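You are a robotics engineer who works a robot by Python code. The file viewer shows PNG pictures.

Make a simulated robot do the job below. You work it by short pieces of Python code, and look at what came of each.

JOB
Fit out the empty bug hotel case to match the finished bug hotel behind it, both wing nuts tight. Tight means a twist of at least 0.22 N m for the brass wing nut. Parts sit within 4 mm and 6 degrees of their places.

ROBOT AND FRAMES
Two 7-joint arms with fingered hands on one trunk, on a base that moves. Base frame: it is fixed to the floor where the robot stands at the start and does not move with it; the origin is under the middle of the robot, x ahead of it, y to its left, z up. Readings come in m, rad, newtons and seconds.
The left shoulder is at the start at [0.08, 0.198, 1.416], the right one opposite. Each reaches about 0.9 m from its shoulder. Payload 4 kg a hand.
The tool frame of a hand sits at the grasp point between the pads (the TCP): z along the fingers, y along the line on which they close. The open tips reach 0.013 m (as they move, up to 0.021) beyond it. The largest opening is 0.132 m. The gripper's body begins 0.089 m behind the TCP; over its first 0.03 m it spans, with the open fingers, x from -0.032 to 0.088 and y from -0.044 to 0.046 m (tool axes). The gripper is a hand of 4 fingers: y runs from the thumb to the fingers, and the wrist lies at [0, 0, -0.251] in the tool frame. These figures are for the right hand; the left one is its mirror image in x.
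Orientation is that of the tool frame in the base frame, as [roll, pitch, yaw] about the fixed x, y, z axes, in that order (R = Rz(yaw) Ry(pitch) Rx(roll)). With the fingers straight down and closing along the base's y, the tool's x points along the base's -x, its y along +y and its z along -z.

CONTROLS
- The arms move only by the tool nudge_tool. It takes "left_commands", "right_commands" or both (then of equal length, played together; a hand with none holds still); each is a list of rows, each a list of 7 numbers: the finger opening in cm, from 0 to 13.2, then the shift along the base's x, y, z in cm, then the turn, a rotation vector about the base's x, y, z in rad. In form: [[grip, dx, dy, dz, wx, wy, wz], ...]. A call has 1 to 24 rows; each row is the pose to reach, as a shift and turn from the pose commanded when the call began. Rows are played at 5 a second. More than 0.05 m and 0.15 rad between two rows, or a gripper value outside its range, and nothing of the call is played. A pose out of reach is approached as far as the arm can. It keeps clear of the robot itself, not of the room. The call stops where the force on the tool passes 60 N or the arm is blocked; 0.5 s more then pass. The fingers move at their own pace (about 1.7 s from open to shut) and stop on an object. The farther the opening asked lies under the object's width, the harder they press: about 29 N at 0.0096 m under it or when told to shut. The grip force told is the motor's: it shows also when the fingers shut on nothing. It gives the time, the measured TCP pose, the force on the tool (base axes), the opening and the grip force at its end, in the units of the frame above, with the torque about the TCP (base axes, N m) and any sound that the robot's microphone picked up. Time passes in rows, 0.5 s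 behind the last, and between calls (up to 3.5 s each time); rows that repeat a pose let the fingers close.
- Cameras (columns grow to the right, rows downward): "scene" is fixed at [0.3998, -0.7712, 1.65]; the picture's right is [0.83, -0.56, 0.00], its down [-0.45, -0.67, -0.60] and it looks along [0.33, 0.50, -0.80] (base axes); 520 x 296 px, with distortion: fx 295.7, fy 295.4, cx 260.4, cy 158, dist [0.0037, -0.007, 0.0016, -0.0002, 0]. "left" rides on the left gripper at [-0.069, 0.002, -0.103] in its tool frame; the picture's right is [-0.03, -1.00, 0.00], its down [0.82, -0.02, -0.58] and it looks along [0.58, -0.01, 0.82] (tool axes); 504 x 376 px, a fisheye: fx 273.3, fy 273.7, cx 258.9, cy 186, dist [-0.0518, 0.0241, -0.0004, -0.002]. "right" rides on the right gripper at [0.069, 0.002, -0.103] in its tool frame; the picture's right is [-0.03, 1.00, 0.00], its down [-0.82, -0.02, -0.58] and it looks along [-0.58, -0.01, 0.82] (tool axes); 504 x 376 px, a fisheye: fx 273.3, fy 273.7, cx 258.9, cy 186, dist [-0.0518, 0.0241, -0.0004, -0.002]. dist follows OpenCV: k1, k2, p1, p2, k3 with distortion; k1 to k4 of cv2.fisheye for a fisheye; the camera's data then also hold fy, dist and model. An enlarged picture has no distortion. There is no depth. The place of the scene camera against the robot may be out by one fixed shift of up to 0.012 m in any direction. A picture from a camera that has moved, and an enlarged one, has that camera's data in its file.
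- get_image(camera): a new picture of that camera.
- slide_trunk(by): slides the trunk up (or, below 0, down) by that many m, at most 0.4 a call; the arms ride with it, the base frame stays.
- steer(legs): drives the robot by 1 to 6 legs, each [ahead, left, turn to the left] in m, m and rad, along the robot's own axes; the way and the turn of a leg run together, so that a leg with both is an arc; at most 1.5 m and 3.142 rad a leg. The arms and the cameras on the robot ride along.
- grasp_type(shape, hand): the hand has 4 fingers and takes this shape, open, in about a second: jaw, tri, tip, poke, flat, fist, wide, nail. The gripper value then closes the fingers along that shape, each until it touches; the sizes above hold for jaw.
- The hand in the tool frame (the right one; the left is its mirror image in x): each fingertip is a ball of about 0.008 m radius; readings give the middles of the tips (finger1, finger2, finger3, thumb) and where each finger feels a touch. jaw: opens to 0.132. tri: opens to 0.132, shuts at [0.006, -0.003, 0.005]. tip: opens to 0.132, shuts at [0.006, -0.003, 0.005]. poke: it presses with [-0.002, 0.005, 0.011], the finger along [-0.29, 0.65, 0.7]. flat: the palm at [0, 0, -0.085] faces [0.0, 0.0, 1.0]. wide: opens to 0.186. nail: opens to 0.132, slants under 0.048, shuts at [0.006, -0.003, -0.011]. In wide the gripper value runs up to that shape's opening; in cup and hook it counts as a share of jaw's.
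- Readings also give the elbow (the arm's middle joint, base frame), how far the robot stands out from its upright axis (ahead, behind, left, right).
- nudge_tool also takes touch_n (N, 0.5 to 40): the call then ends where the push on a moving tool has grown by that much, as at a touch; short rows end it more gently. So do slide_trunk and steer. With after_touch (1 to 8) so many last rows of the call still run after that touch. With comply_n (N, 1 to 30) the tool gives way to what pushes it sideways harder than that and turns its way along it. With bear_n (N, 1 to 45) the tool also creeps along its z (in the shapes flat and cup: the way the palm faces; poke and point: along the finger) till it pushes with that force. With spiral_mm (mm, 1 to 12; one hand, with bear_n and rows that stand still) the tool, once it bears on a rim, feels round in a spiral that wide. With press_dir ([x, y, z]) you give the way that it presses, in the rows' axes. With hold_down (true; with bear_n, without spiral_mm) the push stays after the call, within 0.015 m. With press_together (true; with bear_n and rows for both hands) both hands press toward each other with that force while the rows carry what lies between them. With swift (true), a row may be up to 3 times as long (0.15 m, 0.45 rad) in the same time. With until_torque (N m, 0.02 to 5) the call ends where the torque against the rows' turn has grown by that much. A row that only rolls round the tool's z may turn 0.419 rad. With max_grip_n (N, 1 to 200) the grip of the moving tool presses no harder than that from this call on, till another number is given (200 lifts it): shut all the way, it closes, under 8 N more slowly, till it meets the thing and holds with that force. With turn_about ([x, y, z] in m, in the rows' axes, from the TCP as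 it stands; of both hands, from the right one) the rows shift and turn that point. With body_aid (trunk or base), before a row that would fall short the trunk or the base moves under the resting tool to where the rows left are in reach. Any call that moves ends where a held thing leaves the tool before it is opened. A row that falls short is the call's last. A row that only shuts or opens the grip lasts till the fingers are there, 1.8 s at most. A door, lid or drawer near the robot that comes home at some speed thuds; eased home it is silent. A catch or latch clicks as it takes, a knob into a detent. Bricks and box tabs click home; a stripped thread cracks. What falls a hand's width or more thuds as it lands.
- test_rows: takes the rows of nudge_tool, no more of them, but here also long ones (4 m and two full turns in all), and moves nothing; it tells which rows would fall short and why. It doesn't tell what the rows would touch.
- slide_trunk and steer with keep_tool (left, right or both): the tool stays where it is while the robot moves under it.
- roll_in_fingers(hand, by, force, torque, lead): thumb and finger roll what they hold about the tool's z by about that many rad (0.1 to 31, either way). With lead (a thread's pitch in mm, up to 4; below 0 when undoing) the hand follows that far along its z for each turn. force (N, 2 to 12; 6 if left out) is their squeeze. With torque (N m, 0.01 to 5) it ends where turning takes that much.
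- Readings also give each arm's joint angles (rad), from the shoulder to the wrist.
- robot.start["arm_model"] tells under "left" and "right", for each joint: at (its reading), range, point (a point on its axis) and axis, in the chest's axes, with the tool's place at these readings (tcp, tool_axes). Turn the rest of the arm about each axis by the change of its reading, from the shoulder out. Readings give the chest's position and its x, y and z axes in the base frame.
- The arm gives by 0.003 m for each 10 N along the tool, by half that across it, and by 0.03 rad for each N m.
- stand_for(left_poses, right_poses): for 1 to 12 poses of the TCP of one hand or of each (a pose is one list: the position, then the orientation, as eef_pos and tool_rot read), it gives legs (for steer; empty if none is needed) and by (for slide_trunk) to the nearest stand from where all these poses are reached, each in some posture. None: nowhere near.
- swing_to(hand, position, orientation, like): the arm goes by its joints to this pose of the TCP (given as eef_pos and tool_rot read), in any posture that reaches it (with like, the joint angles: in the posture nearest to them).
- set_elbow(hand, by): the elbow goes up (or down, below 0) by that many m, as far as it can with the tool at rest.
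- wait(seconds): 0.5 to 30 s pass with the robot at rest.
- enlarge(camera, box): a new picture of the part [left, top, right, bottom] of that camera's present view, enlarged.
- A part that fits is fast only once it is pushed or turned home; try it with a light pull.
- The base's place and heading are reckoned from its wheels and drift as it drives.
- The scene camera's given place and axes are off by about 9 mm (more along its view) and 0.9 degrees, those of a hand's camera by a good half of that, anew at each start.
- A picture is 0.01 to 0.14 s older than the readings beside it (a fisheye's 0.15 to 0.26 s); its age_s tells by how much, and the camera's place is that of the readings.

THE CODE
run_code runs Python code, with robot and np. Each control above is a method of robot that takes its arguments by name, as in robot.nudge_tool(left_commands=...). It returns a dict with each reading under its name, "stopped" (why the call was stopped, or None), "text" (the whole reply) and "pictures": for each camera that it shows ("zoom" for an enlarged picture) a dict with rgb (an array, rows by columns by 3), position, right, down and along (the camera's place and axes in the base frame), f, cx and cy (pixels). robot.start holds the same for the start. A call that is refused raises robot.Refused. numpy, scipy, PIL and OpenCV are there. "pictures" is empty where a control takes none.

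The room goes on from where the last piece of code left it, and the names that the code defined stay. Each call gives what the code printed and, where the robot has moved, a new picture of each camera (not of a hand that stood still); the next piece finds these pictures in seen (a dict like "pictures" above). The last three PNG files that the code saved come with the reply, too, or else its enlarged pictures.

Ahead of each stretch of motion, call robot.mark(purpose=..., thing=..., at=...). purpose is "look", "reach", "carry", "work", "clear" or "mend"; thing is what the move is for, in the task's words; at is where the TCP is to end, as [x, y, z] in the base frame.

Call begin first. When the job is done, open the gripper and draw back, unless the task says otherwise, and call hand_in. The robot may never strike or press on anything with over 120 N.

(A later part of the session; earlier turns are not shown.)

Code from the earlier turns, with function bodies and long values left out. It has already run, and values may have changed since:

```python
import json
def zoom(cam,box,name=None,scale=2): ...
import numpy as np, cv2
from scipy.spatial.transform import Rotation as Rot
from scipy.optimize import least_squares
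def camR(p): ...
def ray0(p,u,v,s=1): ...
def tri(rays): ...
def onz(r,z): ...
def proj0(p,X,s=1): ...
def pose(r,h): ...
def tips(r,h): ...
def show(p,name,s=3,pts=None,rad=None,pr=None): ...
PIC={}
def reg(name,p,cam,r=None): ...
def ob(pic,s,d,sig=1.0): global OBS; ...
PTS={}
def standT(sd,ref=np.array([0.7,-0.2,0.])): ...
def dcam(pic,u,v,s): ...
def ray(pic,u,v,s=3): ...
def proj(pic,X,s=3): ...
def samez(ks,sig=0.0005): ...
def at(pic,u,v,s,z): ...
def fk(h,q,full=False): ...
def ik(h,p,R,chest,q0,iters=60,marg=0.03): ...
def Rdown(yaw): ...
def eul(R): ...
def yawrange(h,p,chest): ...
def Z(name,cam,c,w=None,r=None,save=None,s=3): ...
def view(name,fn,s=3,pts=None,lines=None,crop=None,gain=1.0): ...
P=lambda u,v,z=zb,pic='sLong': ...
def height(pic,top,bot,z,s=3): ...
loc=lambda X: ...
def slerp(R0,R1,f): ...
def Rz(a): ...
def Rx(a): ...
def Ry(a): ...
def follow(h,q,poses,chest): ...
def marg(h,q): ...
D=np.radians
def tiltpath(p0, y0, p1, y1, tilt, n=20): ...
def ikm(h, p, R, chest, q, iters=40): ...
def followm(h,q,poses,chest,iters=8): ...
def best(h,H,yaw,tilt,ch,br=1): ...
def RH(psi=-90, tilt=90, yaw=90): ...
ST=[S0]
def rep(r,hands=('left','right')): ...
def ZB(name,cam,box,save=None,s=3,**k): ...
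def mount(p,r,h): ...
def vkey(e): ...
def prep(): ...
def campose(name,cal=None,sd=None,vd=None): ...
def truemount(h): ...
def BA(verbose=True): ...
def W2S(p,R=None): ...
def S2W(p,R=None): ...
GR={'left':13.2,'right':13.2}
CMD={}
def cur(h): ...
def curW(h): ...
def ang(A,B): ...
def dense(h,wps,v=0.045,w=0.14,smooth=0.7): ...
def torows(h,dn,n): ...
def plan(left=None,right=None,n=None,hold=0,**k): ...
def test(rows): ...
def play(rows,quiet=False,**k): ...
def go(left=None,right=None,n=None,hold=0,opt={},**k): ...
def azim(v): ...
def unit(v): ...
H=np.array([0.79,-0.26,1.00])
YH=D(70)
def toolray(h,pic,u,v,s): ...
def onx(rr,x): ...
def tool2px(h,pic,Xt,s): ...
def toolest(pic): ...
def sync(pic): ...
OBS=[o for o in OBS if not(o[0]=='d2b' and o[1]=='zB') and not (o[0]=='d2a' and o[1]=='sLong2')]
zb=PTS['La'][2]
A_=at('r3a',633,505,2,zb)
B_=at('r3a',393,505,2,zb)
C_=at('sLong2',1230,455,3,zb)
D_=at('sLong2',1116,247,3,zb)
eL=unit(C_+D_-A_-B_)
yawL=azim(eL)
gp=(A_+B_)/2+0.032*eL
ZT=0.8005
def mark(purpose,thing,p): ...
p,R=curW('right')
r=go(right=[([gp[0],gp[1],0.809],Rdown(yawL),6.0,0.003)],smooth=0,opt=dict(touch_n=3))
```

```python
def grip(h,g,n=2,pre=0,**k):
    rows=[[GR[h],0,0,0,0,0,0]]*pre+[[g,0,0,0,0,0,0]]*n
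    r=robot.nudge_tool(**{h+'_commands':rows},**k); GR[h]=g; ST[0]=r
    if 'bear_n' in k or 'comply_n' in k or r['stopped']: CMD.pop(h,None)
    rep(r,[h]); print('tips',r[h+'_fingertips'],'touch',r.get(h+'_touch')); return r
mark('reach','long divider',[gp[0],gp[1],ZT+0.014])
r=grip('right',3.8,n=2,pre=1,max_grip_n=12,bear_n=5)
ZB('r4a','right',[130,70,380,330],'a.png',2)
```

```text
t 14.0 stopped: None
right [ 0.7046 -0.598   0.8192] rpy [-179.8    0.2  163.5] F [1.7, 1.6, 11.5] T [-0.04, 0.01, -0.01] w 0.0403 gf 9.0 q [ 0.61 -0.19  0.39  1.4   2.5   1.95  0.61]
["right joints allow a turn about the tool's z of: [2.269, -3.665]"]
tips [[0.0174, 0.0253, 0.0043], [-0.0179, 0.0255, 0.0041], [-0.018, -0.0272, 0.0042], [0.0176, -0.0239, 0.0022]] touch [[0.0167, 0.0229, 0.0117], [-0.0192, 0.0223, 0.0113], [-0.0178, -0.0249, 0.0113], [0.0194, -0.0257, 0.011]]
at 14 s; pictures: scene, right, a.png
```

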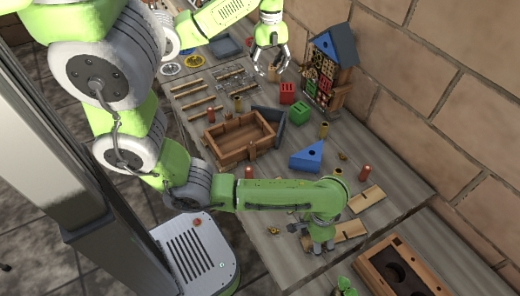

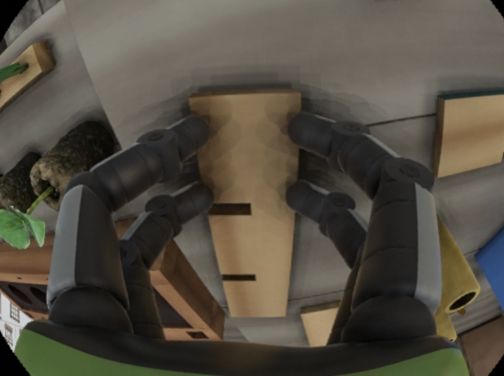

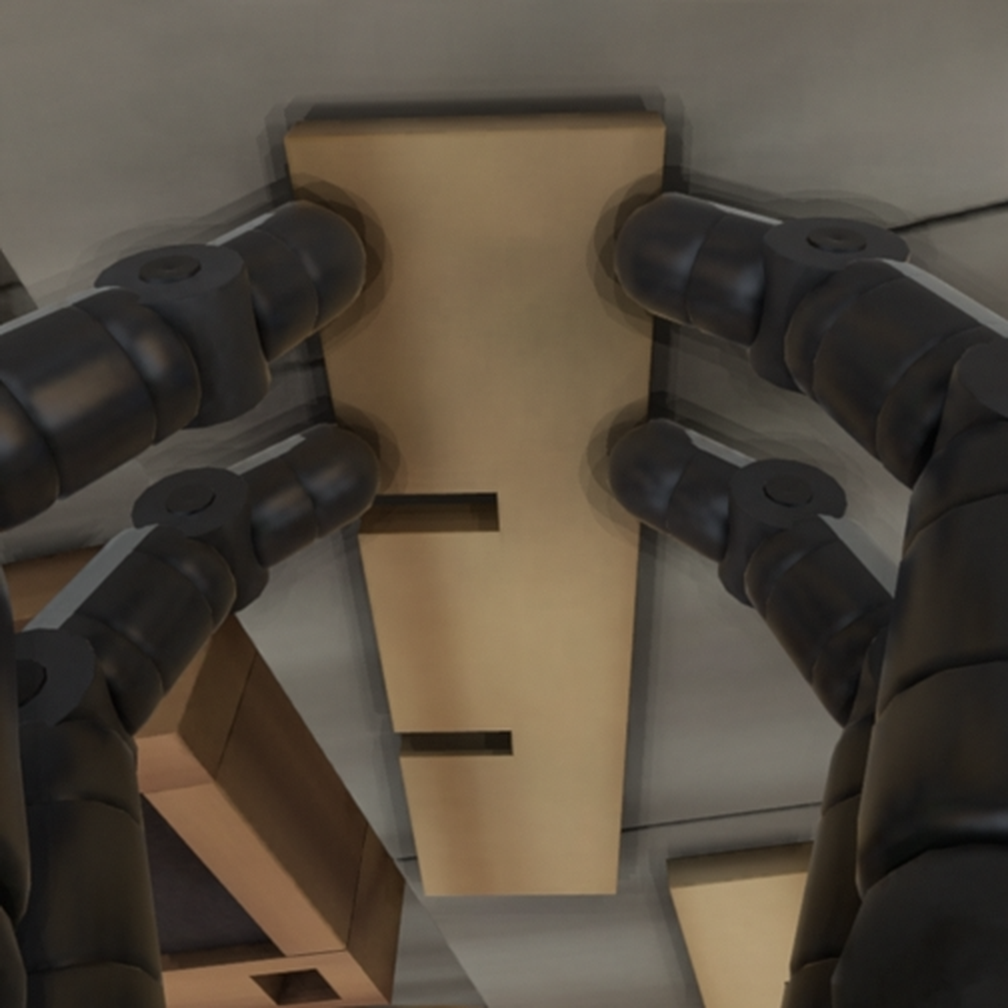

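```python
mark('mend','long divider',[gp[0],gp[1],ZT+0.014])
r=robot.nudge_tool(right_commands=[[3.8,0,0,0.5,0,0,0],[5.8,0,0,0.6,0,0,0],[5.8,0,0,0.6,0,0,0]]); GR['right']=5.8; rep(r,['right']); CMD.pop('right',None)
r=robot.nudge_tool(right_commands=[[5.8,0,0,-0.25*i,0,0,0] for i in range(1,7)],touch_n=4); rep(r,['right']); print(r.get('right_touch'),r['right_fingertips'])
ZB('r5a','right',[130,70,380,330],'a.png',2)
```

```text
t 15.1 stopped: None
right [ 0.7043 -0.598   0.8178] rpy [-179.9   -0.1  163.5] F [-0.4, -0.6, -0.3] T [-0.01, 0.02, 0.01] w 0.0586 gf 0.1 q [ 0.62 -0.2   0.4   1.4   2.5   1.96  0.6 ]
["right joints allow a turn about the tool's z of: [2.443, -3.665]"]
t 16.4 stopped: stopped in row 4 (right hand): the force on the tool changed by as much as was asked; the commanded pose now lies on the row's line, as far along as the tool got
right [ 0.7029 -0.599   0.8133] rpy [-179.9   -0.1  163.5] F [-0.1, 0.5, 0.0] T [0.0, -0.03, 0.01] w 0.058 gf 0.0 q [ 0.62 -0.19  0.39  1.4   2.51  1.95  0.61]
["right joints allow a turn about the tool's z of: [2.269, -3.665]", "stopped in row 4 (right hand): the force on the tool changed by as much as was asked; the commanded pose now lies on the row's line, as far along as the tool got"]
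None [[0.0181, 0.0365, 0.0045], [-0.0175, 0.0369, 0.0046], [-0.018, -0.0368, 0.0049], [0.018, -0.0372, 0.005]]
at 16 s; pictures: scene, right, a.png
```

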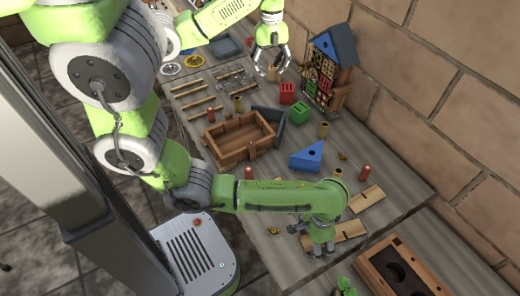

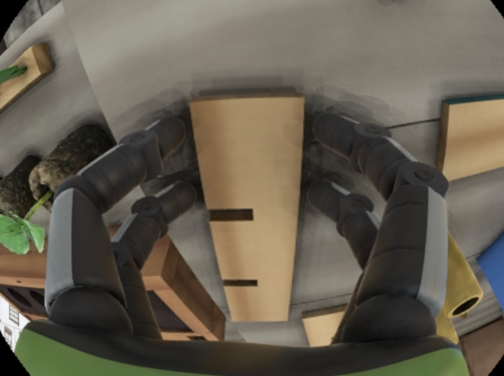

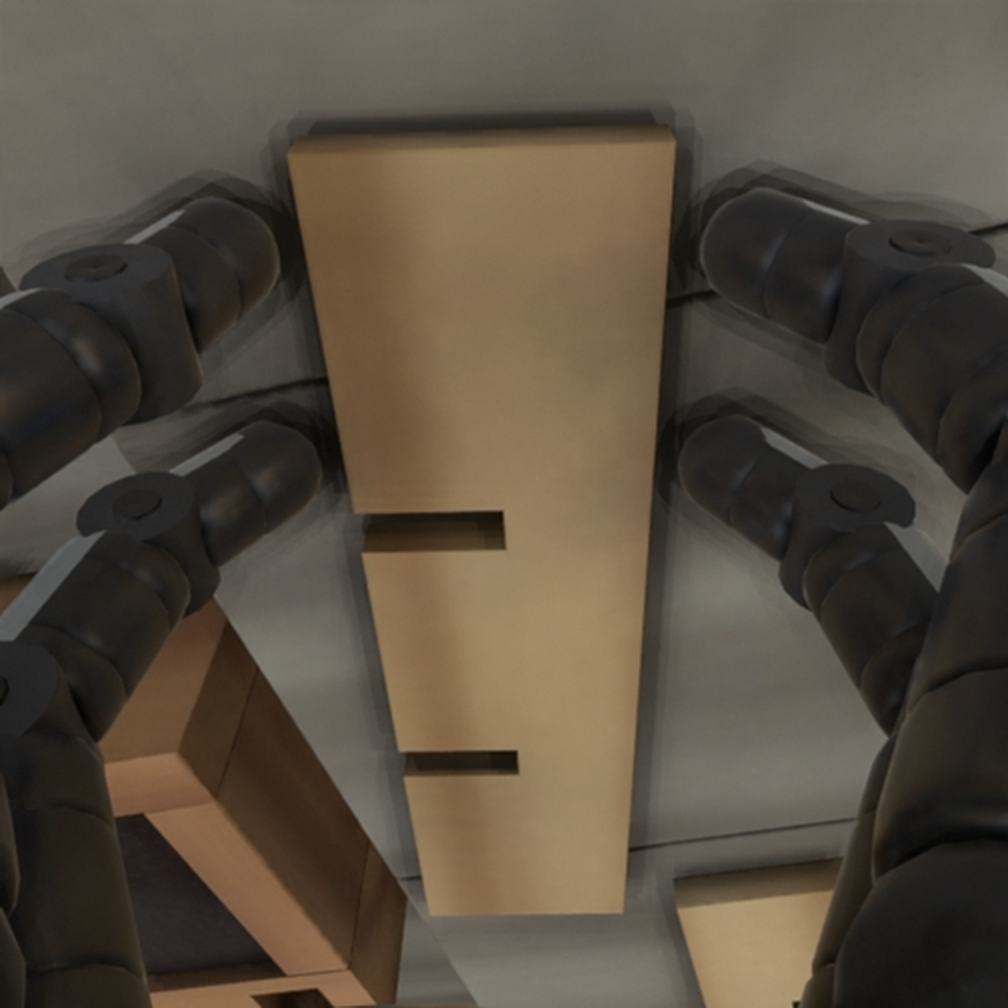

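```python
r=robot.nudge_tool(right_commands=[[5.8,0,0,-0.12,0,0,0],[4.6,0,0,-0.12,0,0,0],[4.6,0,0,-0.12,0,0,0]],max_grip_n=6); GR['right']=4.6
rep(r,['right']); print(r.get('right_touch'),r['right_fingertips'])
ZB('r6a','right',[130,70,380,330],'a.png',2)
```

```text
t 17.8 stopped: None
right [ 0.7031 -0.5986  0.8145] rpy [-179.9   -0.1  163.5] F [0.5, 0.4, 2.0] T [0.06, -0.01, 0.0] w 0.0466 gf 2.1 q [ 0.62 -0.19  0.39  1.4   2.51  1.94  0.61]
["right joints allow a turn about the tool's z of: [2.269, -3.665]"]
[[0.0181, 0.0248, 0.0075], [-0.0183, 0.0257, 0.0081], [-0.0184, -0.0244, 0.0078], [0.0181, -0.0253, 0.0062]] [[0.0175, 0.0321, 0.0054], [-0.0175, 0.031, 0.0054], [-0.0177, -0.0308, 0.0048], [0.0175, -0.0314, 0.0048]]
at 18 s; pictures: scene, right, a.png
```

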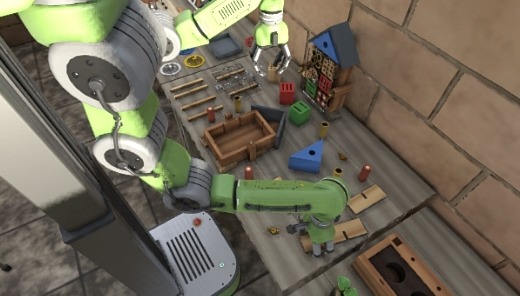

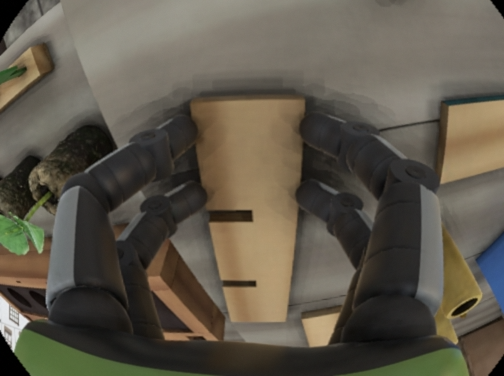

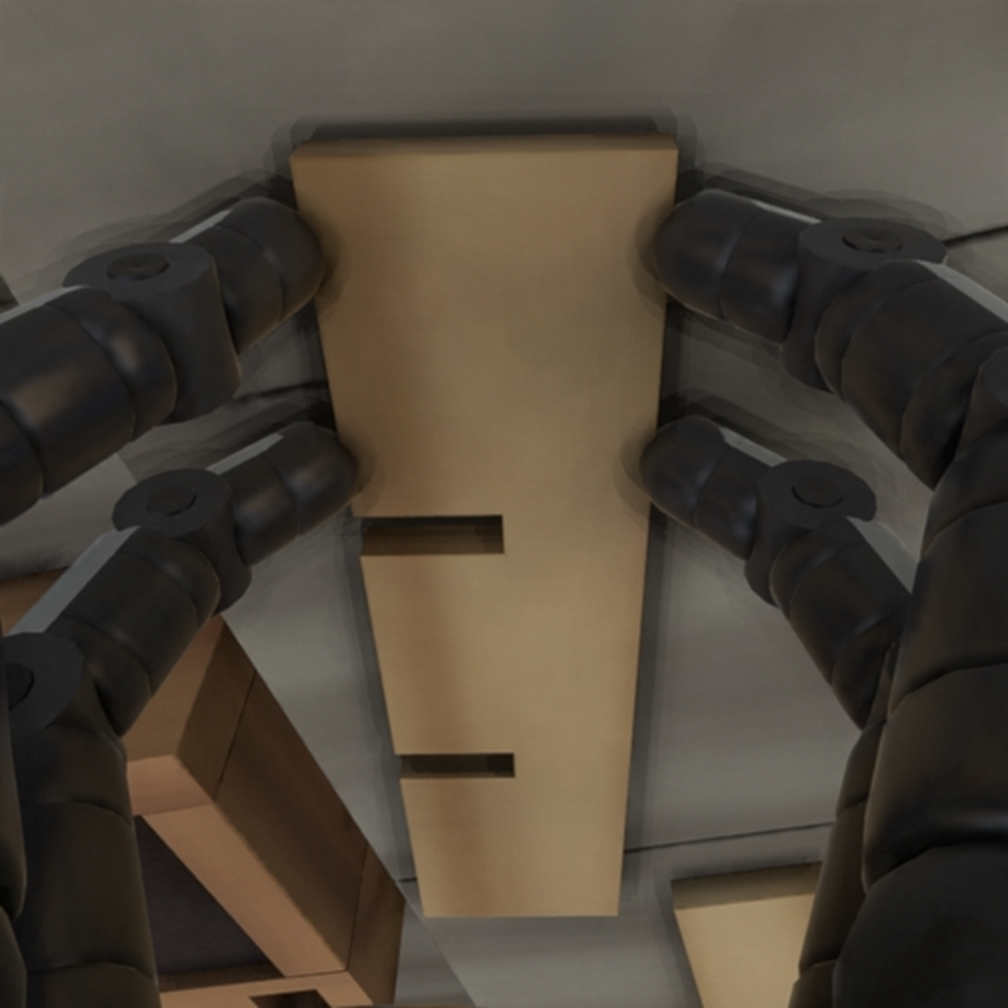

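```python
mark('carry','long divider',H)
r=robot.nudge_tool(right_commands=[[4.25,0,0,0.1,0,0,0],[4.25,0,0,0.4,0,0,0],[4.25,0,0,0.9,0,0,0],[4.25,0,0,1.5,0,0,0]],max_grip_n=8); GR['right']=4.25
rep(r,['right']); print(r.get('right_touch'),r['right_fingertips'])
ZB('r7a','right',[130,70,380,330],'a.png',2)
```

```text
t 19.2 stopped: stopped in row 4 (right hand): the held thing left the tool; the commanded pose is now the measured one
right [ 0.7025 -0.5975  0.8253] rpy [-179.9   -0.2  163.5] F [-0.4, -0.4, 0.8] T [0.05, 0.01, -0.01] w 0.0424 gf 0.2 q [ 0.61 -0.21  0.41  1.42  2.48  1.99  0.59]
["right joints allow a turn about the tool's z of: [2.443, -3.665]", 'stopped in row 4 (right hand): the held thing left the tool; the commanded pose is now the measured one']
None [[0.018, 0.0288, 0.005], [-0.0182, 0.0287, 0.0054], [-0.0179, -0.0287, 0.005], [0.0183, -0.0293, 0.0044]]
at 19 s; pictures: scene, right, a.png
```

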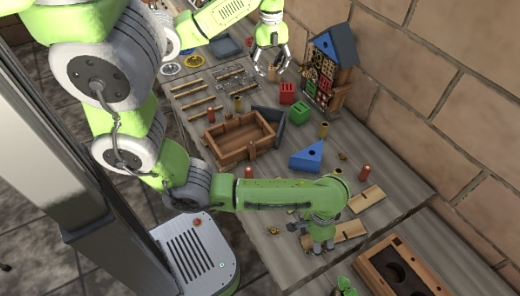

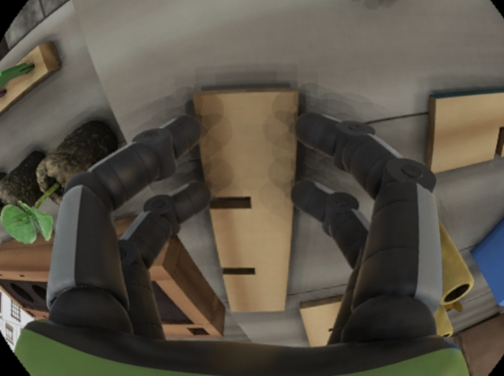

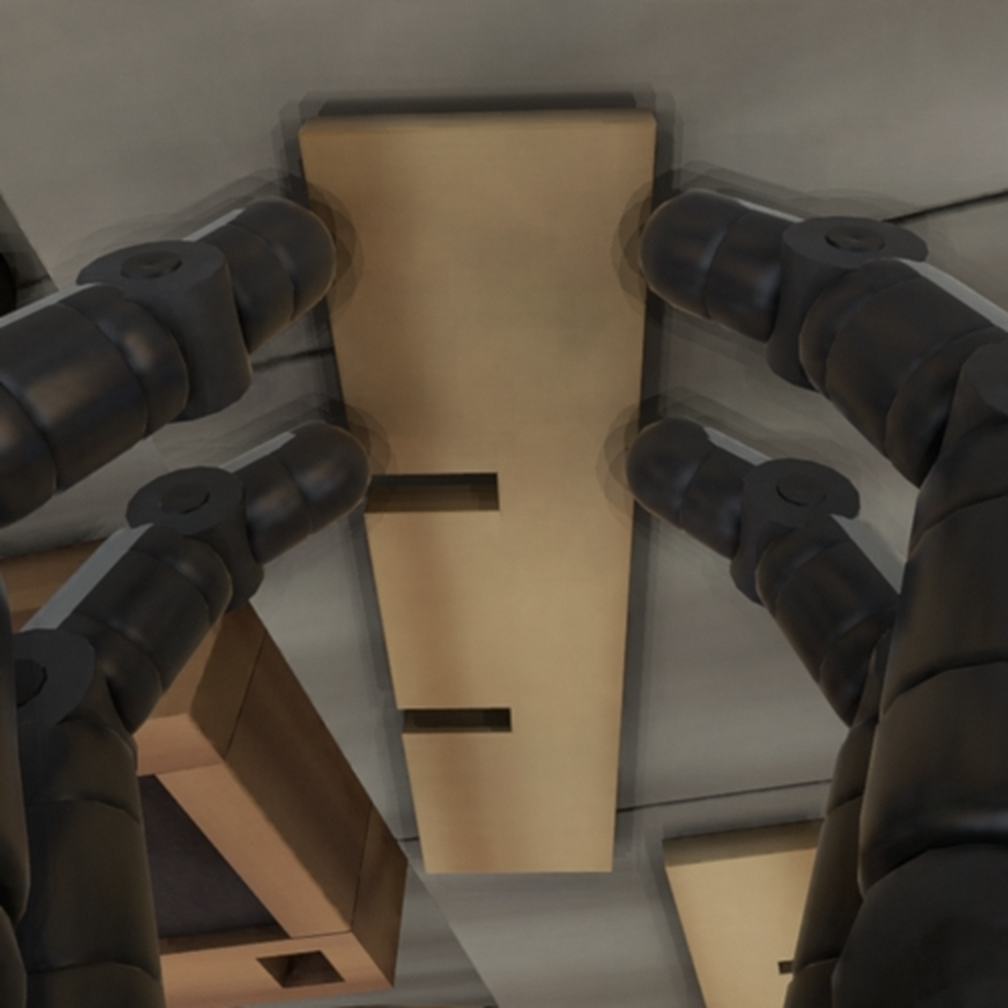

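```python
ob('r7a',2,dict(nut1=(0,0))) ; OBS=[o for o in OBS if o[1]!='r7a']
zb=0.8077
def boardpose(pic,s,b,a,c,d):
    B_,A_,C_,D_=[at(pic,*u,s,zb) for u in(b,a,c,d)]
    return (A_+B_+C_+D_)/4,unit(C_+D_-A_-B_),np.linalg.norm(A_-B_),np.linalg.norm(A_-D_)
prep(); cL,eL,w_,l_=boardpose('r7a',2,(298,132),(656,123),(424,871),(613,871)); yawL=azim(eL); print(cL,np.degrees(yawL),w_,l_)
CMD.pop('right',None)
NAIL=np.array([0.006,-0.003,0])
def nailpos(c,R,z,h='right'):
    o=R@(NAIL*([1,1,1] if h=='right' else [-1,1,1])); return np.array([c[0]-o[0],c[1]-o[1],z])
Rg=Rdown(yawL); gp=nailpos(cL-0.006*eL,Rg,0.85)
mark('mend','long divider',[gp[0],gp[1],0.80])
r=go(right=[(curW('right')[0]+[0.01,0,0.018],Rg,6.0),(gp,Rg,8.0)],v=0.025,smooth=0.4,opt=dict(quiet=True))
r=robot.grasp_type(shape='nail',hand='right'); GR['right']=13.2; rep(r,['right']); print(r['right_fingertips'])
r=go(right=[(gp-[0,0,0.015],Rg,5.4)],n=3,hold=1,smooth=0.3); print(r['right_fingertips'])
ZB('r8a','right',[110,40,400,340],'a.png',2)
```

```text
[ 0.7607 -0.6159  0.8077] -16.330666207754074 0.04966549389707349 0.19435691508361214
t 21.6 stopped: None
right [ 0.7669 -0.6155  0.8499] rpy [-179.9   -0.1  163.5] F [-0.5, 0.6, 0.4] T [-0.03, -0.01, -0.01] w 0.1284 gf 0.0 q [ 0.56 -0.01  0.41  1.26  2.45  2.05  0.61]
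[[0.0174, 0.0729, 0.0054], [-0.0178, 0.0738, 0.0048], [-0.0181, -0.0732, 0.0052], [0.018, -0.0744, 0.0063]]
right meas-cmd mm [-0.1  0.4 -1.2] deg [-0.06  0.14 -0.28]
t 22.9 stopped: None
right [ 0.7667 -0.6137  0.8338] rpy [-179.9   -0.1  163.5] F [0.7, 0.1, 0.7] T [0.01, 0.0, 0.01] w 0.0702 gf 0.0 q [0.56 0.01 0.38 1.24 2.48 1.99 0.65]
["right joints allow a turn about the tool's z of: [2.269, -3.665]"]
[[0.0183, 0.0369, -0.0039], [-0.0178, 0.0373, -0.0037], [-0.0181, -0.0362, -0.004], [0.0176, -0.0462, 0.0048]]
at 23 s; pictures: scene, right, a.png
```

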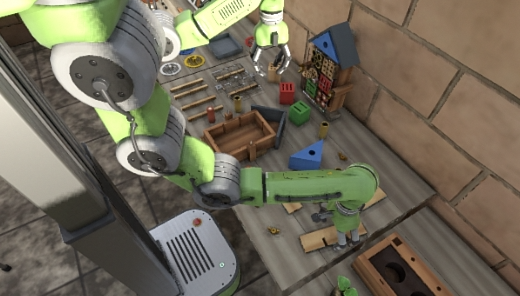

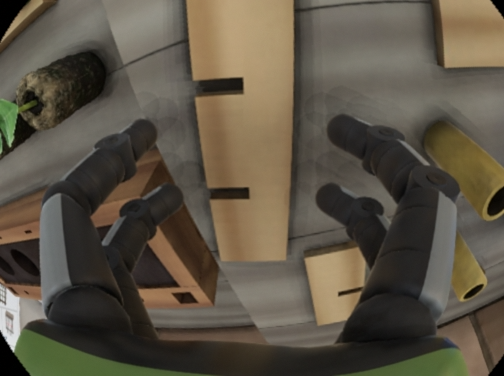

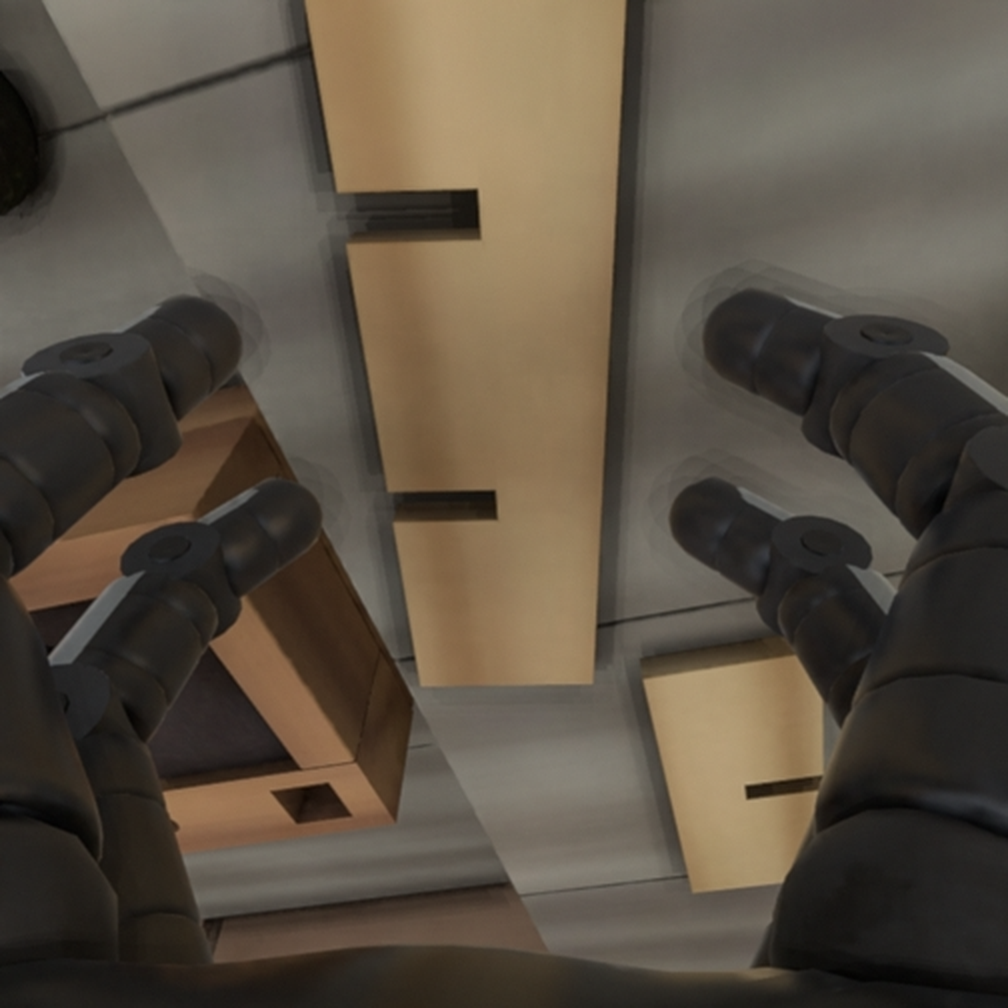

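```python
r=robot.get_image(camera='right'); print(r['text']); print([k for k in r])
```

```text
taken
['stopped', 'text', 'taken', 'pictures']
at 23 s; pictures: none, as the robot has not moved
```

```python
print(robot.test_rows(right_commands=[[5.4,0,0,0,0,0,0]])['text'])
p,R=pose(ST[0],'right')
def ony(rr,y): return rr[0]+rr[1]*(y-rr[0][1])/rr[1][1]
for uv,x in(((755,335),0.018),((195,340),0.018),((712,517),-0.018),((282,517),-0.018)): print(onx(toolray('right','r8a',*uv,2),x))
print(boardpose('r8a',2,(337,191),(620,191),(420,686),(595,684)))
```

```text
every row is in reach
right fingertips at the last pose, as now bent (base frame): [[0.759, -0.575, 0.84], [0.794, -0.585, 0.84], [0.774, -0.652, 0.84], [0.739, -0.646, 0.835]]
[0.018  0.0436 0.0032]
[ 0.018  -0.0506  0.0056]
[-0.018   0.0408  0.0006]
[-0.018  -0.0428  0.0027]
(array([ 0.7911, -0.6241,  0.8077]), array([ 0.9598, -0.2808,  0.    ]), np.float64(0.050508165037957534), np.float64(0.13418286867620988))
at 23 s; pictures: scene, right
```

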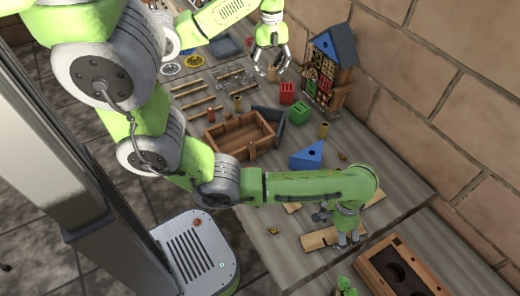

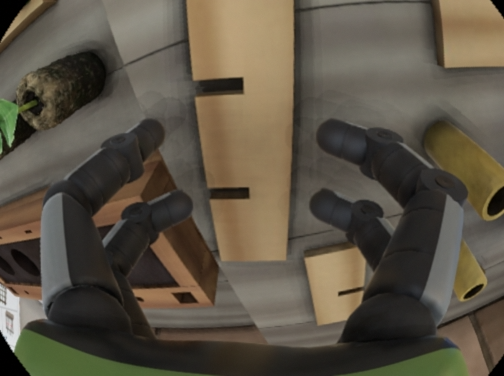

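```python
ZB('r8b','right',[90,70,420,260],'a.png',2); Z('sN','scene',(345,240),60,r=ST[0]); view('sN','b.png',2,gain=1.3)
```

```text
at 23 s; pictures: a.png, b.png
```

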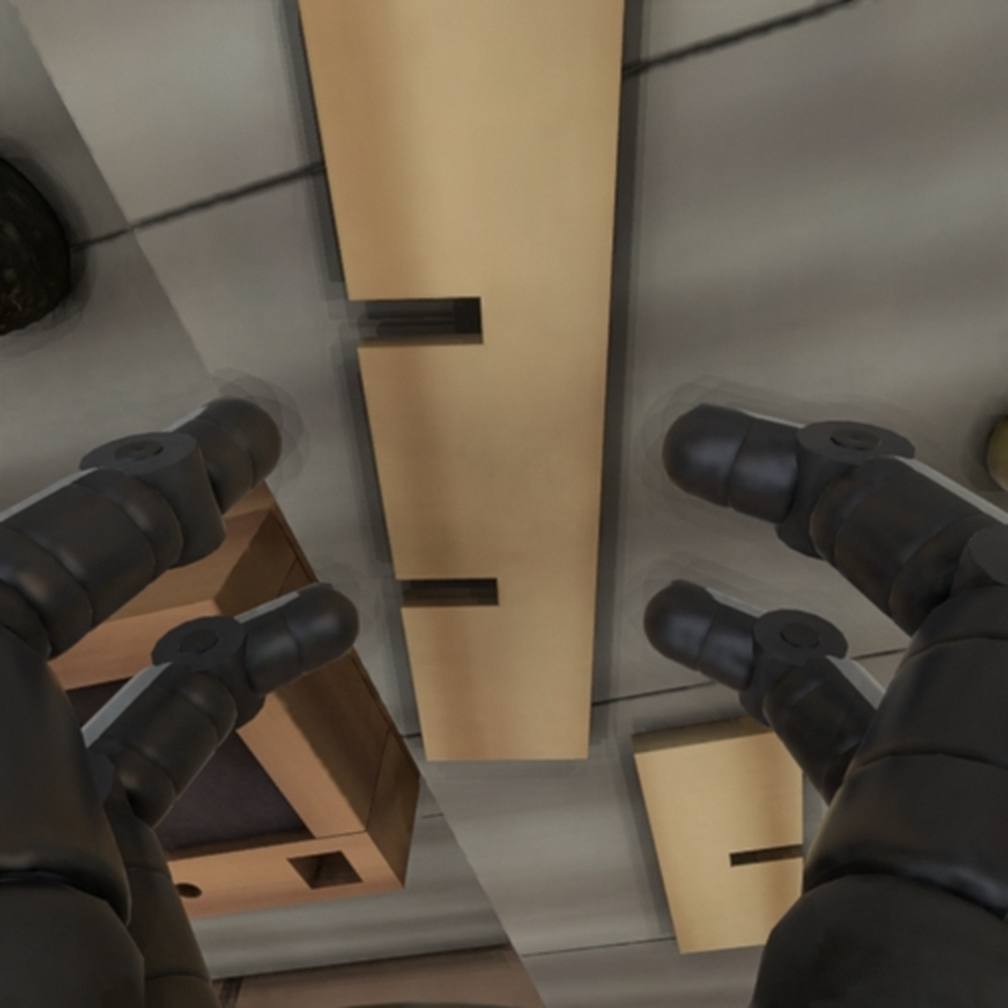

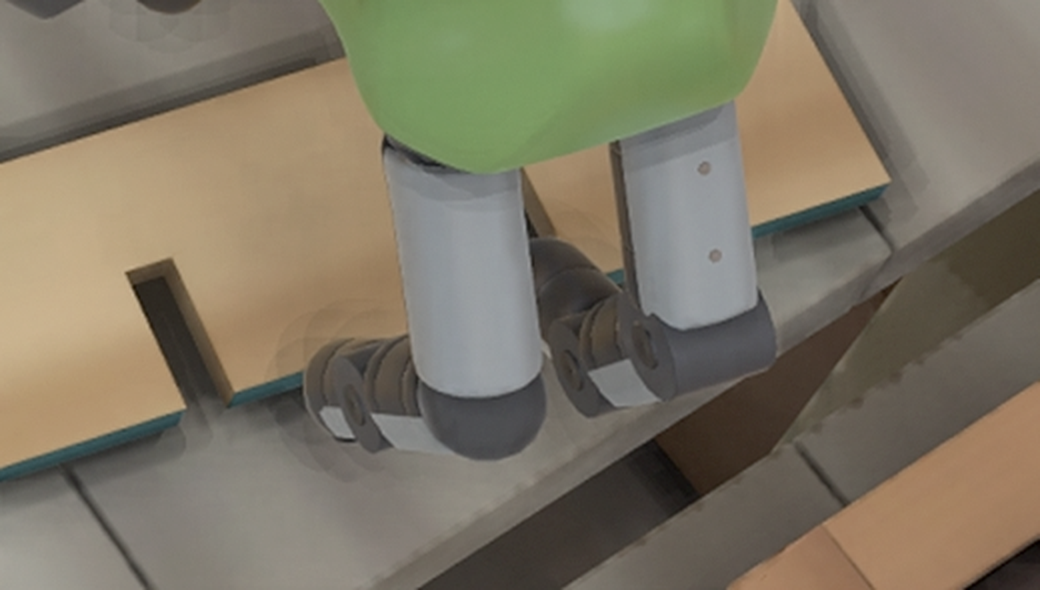

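```python
def tipsnow(h):
    t=robot.test_rows(**{h+'_commands':[[GR[h],0,0,0,0,0,0]]})['text']
    l=[x for x in t.split('\n') if x.startswith(h+' fingertips')][0]; a=np.array(json.loads(l[l.index('[['):])); p,R=pose(ST[0],h); return (a-p)@R
c2,e2,_,_=boardpose('r8a',2,(337,191),(620,191),(420,686),(595,684)); cL=c2-0.0303*e2; print(cL)
gp=cL-0.033*eL; gp[2]=0.814
r=go(right=[(gp,Rg,4.8)],v=0.02,hold=2,smooth=0.4); print(r['right_fingertips'])
```

```text
[ 0.762  -0.6156  0.8077]
right meas-cmd mm [ 1.   1.  -0.6] deg [-0.06  0.14 -0.28]
t 24.6 stopped: None
right [ 0.7365 -0.6064  0.8134] rpy [-179.9   -0.1  163.5] F [0.2, 0.2, 0.0] T [0.04, -0.04, -0.03] w 0.0484 gf 0.0 q [ 0.58 -0.08  0.36  1.3   2.52  1.92  0.65]
["right joints allow a turn about the tool's z of: [2.269, -3.665]"]
[[0.0182, 0.0316, -0.0101], [-0.0188, 0.0323, -0.011], [-0.0179, -0.0303, -0.0111], [0.0184, -0.0316, -0.0103]]
at 25 s; pictures: scene, right
```

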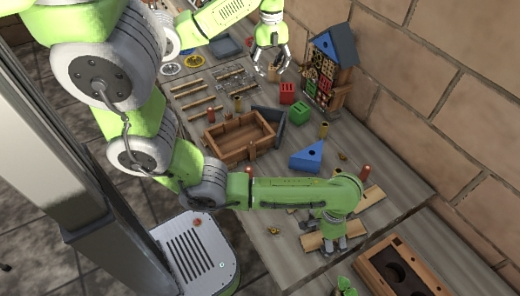

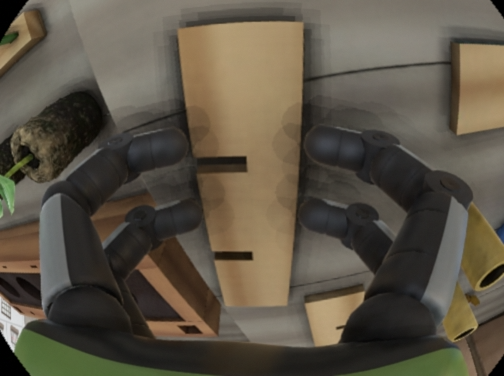

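```python
ZB('r9a','right',[140,10,370,320],'a.png',2)
```

```text
at 25 s; pictures: a.png
```

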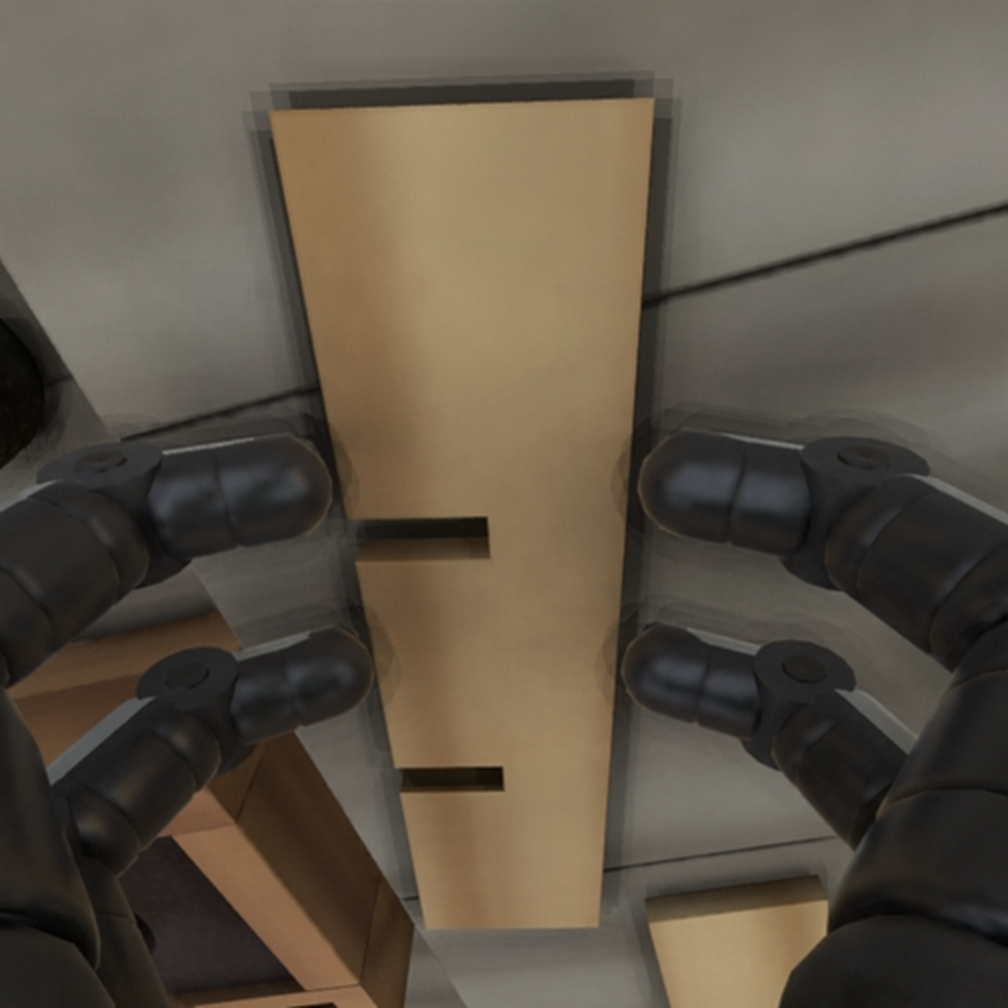

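```python
prep(); c3,e3,w_,l_=boardpose('r9a',2,(271,112),(654,98),(425,928),(599,927)); pt,Rt=toolest('r9a')
d=Rt.T@(c3-pt); print('board centre in tool',d,np.degrees(azim(e3)-azim(-Rt[:,0])),w_,l_)
sh=Rt[:,1]*(d[1]-0.0004)*100
rows=[[5.0,sh[0],sh[1],-0.25*i,0,0,0] for i in range(1,9)]
r=robot.nudge_tool(right_commands=rows,touch_n=6); GR['right']=5.0; CMD.pop('right',None); rep(r,['right']); print(r.get('right_touch'),r['right_fingertips'])
```

```text
board centre in tool [-0.0343 -0.0014  0.0057] 0.2589696855096011 0.050269462105409474 0.19807532472188427
t 26.7 stopped: stopped in row 8 (right hand): the force on the tool changed by as much as was asked; the commanded pose now lies on the row's line, as far along as the tool got
right [ 0.7352 -0.6084  0.7983] rpy [-179.9   -0.1  163.7] F [0.8, 1.1, 1.4] T [0.01, -0.03, -0.01] w 0.0498 gf 0.0 q [ 0.59 -0.05  0.33  1.27  2.55  1.86  0.68]
["right joints allow a turn about the tool's z of: [2.269, -3.665]", "stopped in row 8 (right hand): the force on the tool changed by as much as was asked; the commanded pose now lies on the row's line, as far along as the tool got"]
[None, [-0.0193, 0.0286, -0.002], None, None] [[0.0184, 0.0335, -0.0102], [-0.0177, 0.0336, -0.0095], [-0.018, -0.0327, -0.0101], [0.0176, -0.0334, -0.0087]]
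at 27 s; pictures: scene, right
```

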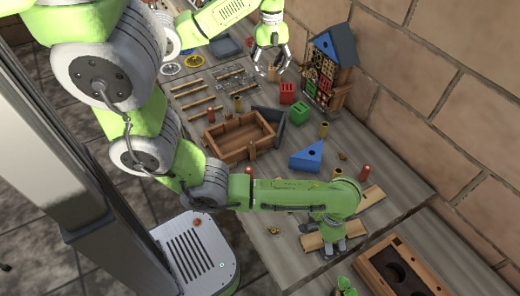

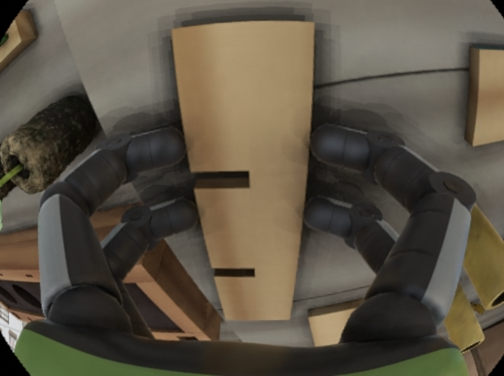

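```python
r=robot.nudge_tool(right_commands=[[5.0,0,0,-0.12,0,0,0],[3.6,0,0,-0.2,0,0,0],[3.6,0,0,-0.2,0,0,0]],max_grip_n=6); GR['right']=3.6
rep(r,['right']); print(r.get('right_touch'),r['right_fingertips'])
```

```text
t 27.8 stopped: None
right [ 0.7355 -0.6086  0.7989] rpy [-179.9   -0.1  163.5] F [1.3, 0.1, 3.2] T [-0.05, 0.02, -0.03] w 0.0471 gf 6.2 q [ 0.59 -0.05  0.32  1.26  2.55  1.86  0.68]
["right joints allow a turn about the tool's z of: [2.269, -3.665]"]
[[0.0181, 0.0254, -0.0089], [-0.0198, 0.0248, -0.0078], [-0.0175, -0.0251, -0.0092], [0.0185, -0.025, -0.0078]] [[0.0177, 0.0294, -0.0112], [-0.0184, 0.0301, -0.0105], [-0.0187, -0.0306, -0.011], [0.0175, -0.0316, -0.0099]]
at 28 s; pictures: scene
```

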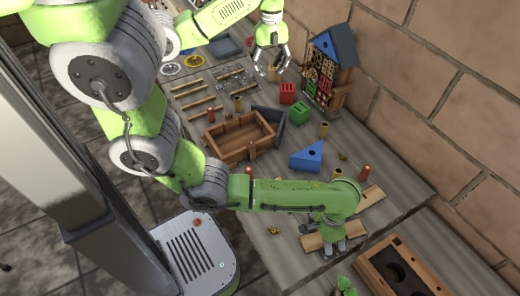

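```python
mark('carry','long divider',H)
r=robot.nudge_tool(right_commands=[[3.6,0,0,z,0,0,0] for z in(0.4,1.0,1.8,2.6)])
rep(r,['right']); print(r.get('right_touch'),r['right_fingertips'])
ZB('r10a','right',[140,10,370,330],'a.png',2)
```

```text
t 29.0 stopped: None
right [ 0.7347 -0.6089  0.8234] rpy [180.   -0.1 163.5] F [0.6, 1.0, -0.8] T [0.03, 0.01, -0.02] w 0.0462 gf 5.9 q [ 0.59 -0.09  0.38  1.32  2.5   1.97  0.62]
["right joints allow a turn about the tool's z of: [2.269, -3.665]"]
[[0.0184, 0.0235, -0.009], [-0.0176, 0.0239, -0.0088], [-0.0166, -0.0261, -0.0028], [0.0188, -0.0262, -0.003]] [[0.0177, 0.0298, -0.0111], [-0.0181, 0.0303, -0.0105], [-0.0181, -0.0297, -0.0113], [0.0175, -0.0316, -0.0099]]
at 29 s; pictures: scene, right, a.png
```

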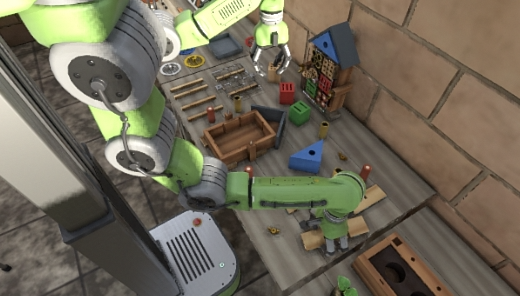

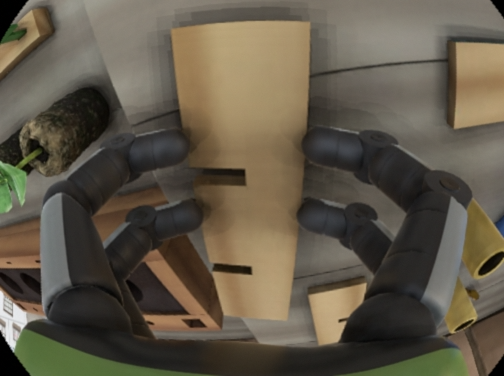

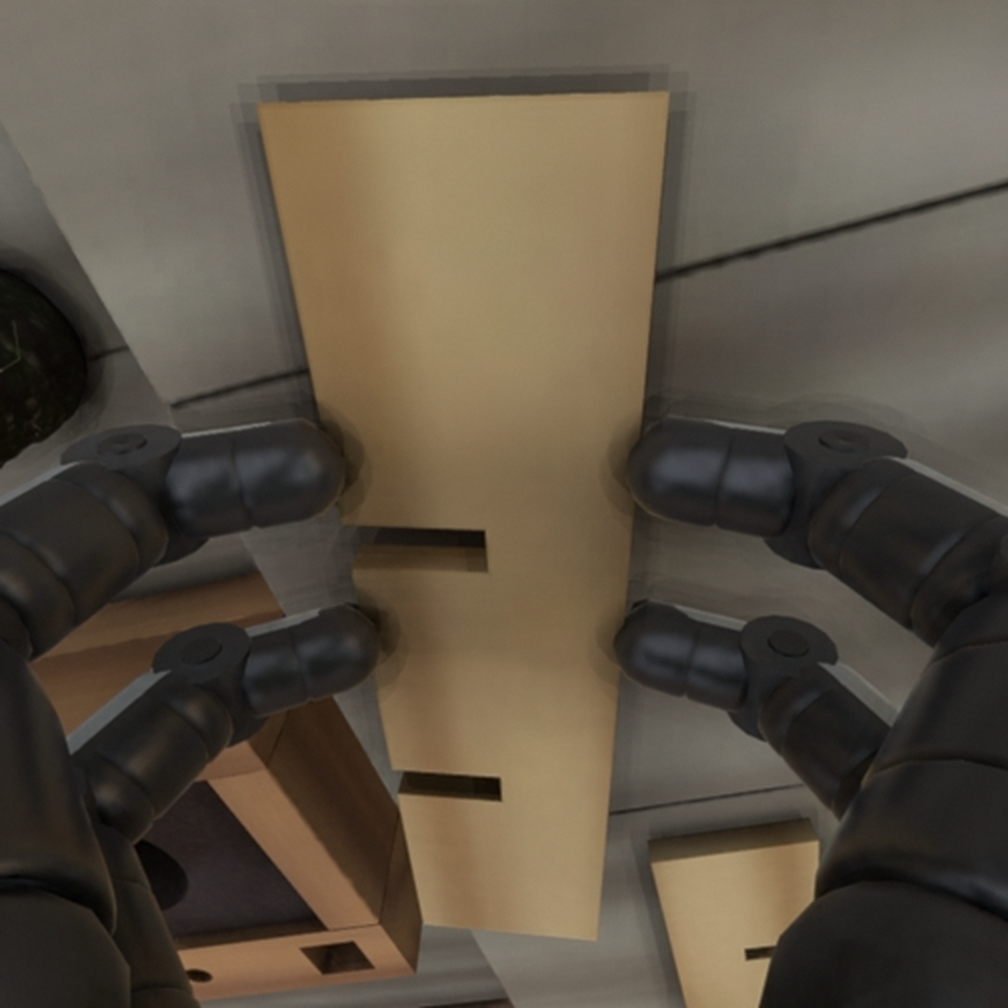

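```python
def pnp(h,pic,s,pairs,R0,t0):
    # pairs: (model point, (u,v)); returns pose of the model in the tool frame
    rays=[toolray(h,pic,*uv,s) for _,uv in pairs]; M=np.array([m for m,_ in pairs],float)
    def f(x):
        X=M@(Rot.from_rotvec(x[3:]).as_matrix()@R0).T+t0+x[:3]
        return np.concatenate([np.cross(Xi-o,d) for Xi,(o,d) in zip(X,rays)])*1000
    so=least_squares(f,np.zeros(6),x_scale=[.001]*3+[.01]*3)
    print('pnp res mm',np.round(np.linalg.norm(so.fun.reshape(-1,3),axis=1),2),'t',t0+so.x[:3],'rot deg',np.round(np.degrees(so.x[3:]),2))
    return t0+so.x[:3],Rot.from_rotvec(so.x[3:]).as_matrix()@R0
# model in right-tool-like axes: x toward the near end, -y teal, z into the board; origin = centre of upper face
m=lambda x,y:(x/1000,y/1000,0)
tb,Rb=pnp('right','r10a',2,[(m(98,-25),(259,103)),(m(98,25),(669,91)),(m(-98,-25),(423,925)),(m(-98,25),(598,941)),(m(37.5,0),(485,530)),(m(28.5,0),(487,572)),(m(-28.5,0),(500,777)),(m(-37.5,0),(501,801)),(m(37.5,-25),(343,524)),(m(-37.5,-25),(399,794))],np.eye(3),np.array([-0.034,0,-0.009]))
for y in(-0.025,0.025): print(tb+Rb@[0.034,y,0],tb+Rb@[0.034,y,0.007])
print(tipsnow('right'))
```

```text
pnp res mm [0.1  0.14 0.3  0.16 0.19 0.06 0.03 0.16 0.04 0.34] t [-0.0329 -0.0014 -0.0075] rot deg [-5.63 -0.16 -0.07]
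[ 0.0011 -0.0263 -0.0049] [ 0.001  -0.0256  0.002 ]
[ 0.0011  0.0235 -0.0098] [ 0.0011  0.0241 -0.0029]
[[ 0.0177  0.0291 -0.0105]
 [-0.0184  0.0304 -0.0106]
 [-0.0186 -0.03   -0.0107]
 [ 0.0175 -0.0314 -0.0096]]
at 29 s; pictures: scene
```

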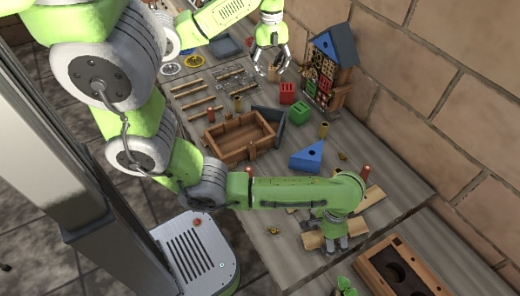

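```python
ZB('r10b','right',[140,10,370,330])
def track(picA,picB,pts,s):
    a=cv2.cvtColor(PIC[picA]['p']['rgb'],cv2.COLOR_RGB2GRAY); b=cv2.cvtColor(PIC[picB]['p']['rgb'],cv2.COLOR_RGB2GRAY)
    p=((np.array(pts,np.float32)+0.5)/s-0.5).reshape(-1,1,2); q,st,err=cv2.calcOpticalFlowPyrLK(a,b,p,None,winSize=(15,15),maxLevel=2)
    return (q[:,0]+0.5)*s-0.5
ptsL=[(259,103),(669,91),(423,925),(598,941),(485,530),(487,572),(500,777),(501,801),(343,524),(399,794)]
print(np.round(track('r10a','r10b',ptsL,2)-ptsL,1).tolist())
H=np.array([0.79,-0.25,1.00])
def carry_wps(y0,p0,H,y1=YH,tilt=D(90),zl=0.95):
    w=[(np.array([p0[0],p0[1],0.88]),Rdown(y0),None,0.025)]
    for f in np.linspace(0,1,7)[1:]:
        p=np.array([p0[0],p0[1],0.88])*(1-f)+H*f; p[2]=0.88+(H[2]-0.88)*min(1,(1-(1-f)**3)); ft=max(0,(f-0.15)/0.85)
        w.append((p,Rdown(y0+(y1-y0)*f)@Rx(tilt*ft),None,0.035))
    return w
p0=curW('right')[0]; wr=carry_wps(yawL,p0,H,tilt=D(95.6))
rows=plan(right=wr,w=0.125); print(len(rows['right']),test(rows))
```

```text
[[0.7, 0.7], [-0.5, 0.5], [0.1, -0.7], [-1.5, -1.5], [0.1, -0.2], [0.4, 0.5], [0.2, -0.1], [0.2, 0.2], [-0.2, 0.1], [0.2, 0.2]]
23 every row is in reach
right fingertips at the last pose, as now bent (base frame): [[0.781, -0.265, 0.97], [0.794, -0.232, 0.968], [0.788, -0.229, 1.028], [0.777, -0.263, 1.029]]
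at 29 s; pictures: scene, 081_zoom.png
```

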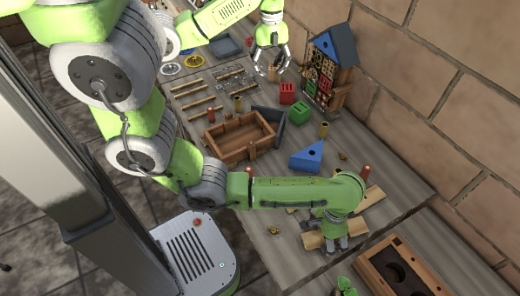

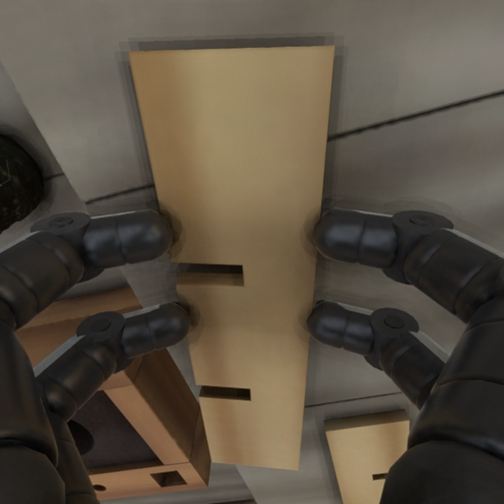

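```python
r=play(rows); print(r.get('right_touch'),r['right_fingertips'])
```

```text
right meas-cmd mm [ -41.5 -251.8  -44.8] deg [ 63.93  52.16 -49.86]
t 31.3 stopped: stopped in row 10 (right hand): the held thing left the tool; the commanded pose is now the measured one
right [ 0.7532 -0.5028  0.9552] rpy [-163.7    0.8 -170.7] F [0.2, 0.2, 0.0] T [-0.02, 0.01, 0.01] w 0.0319 gf 6.3 q [ 0.11 -0.41  0.74  1.64  1.98  2.36  0.33]
["right joints allow a turn about the tool's z of: [2.793, -3.665]", 'heard: thud', 'stopped in row 10 (right hand): the held thing left the tool; the commanded pose is now the measured one']
None [[0.0184, 0.0215, -0.0121], [-0.0181, 0.0229, -0.0125], [-0.0181, -0.0221, -0.0123], [0.0181, -0.0239, -0.0112]]
at 31 s; pictures: scene, right
```

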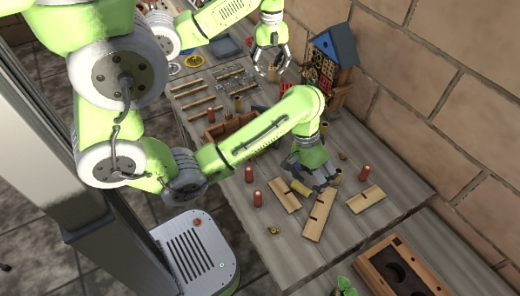

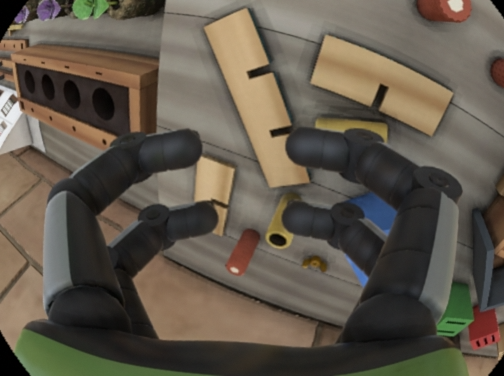

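```python
Z('sM','scene',(315,205),110,r=ST[0]); view('sM','a.png',3,pts=[PTS[k] for k in('d2a','d2b','d2c','d2d','tube4','d1a','d1b','d1c','d1d','stick4','nut1')])
ZB('r11a','right',[180,0,470,290],'b.png',3,pts=[PTS[k] for k in('d2a','d2b','tube4','d1a','d1b','d1c','d1d','stick4','nut2')])
```

```text
at 31 s; pictures: a.png, b.png
```

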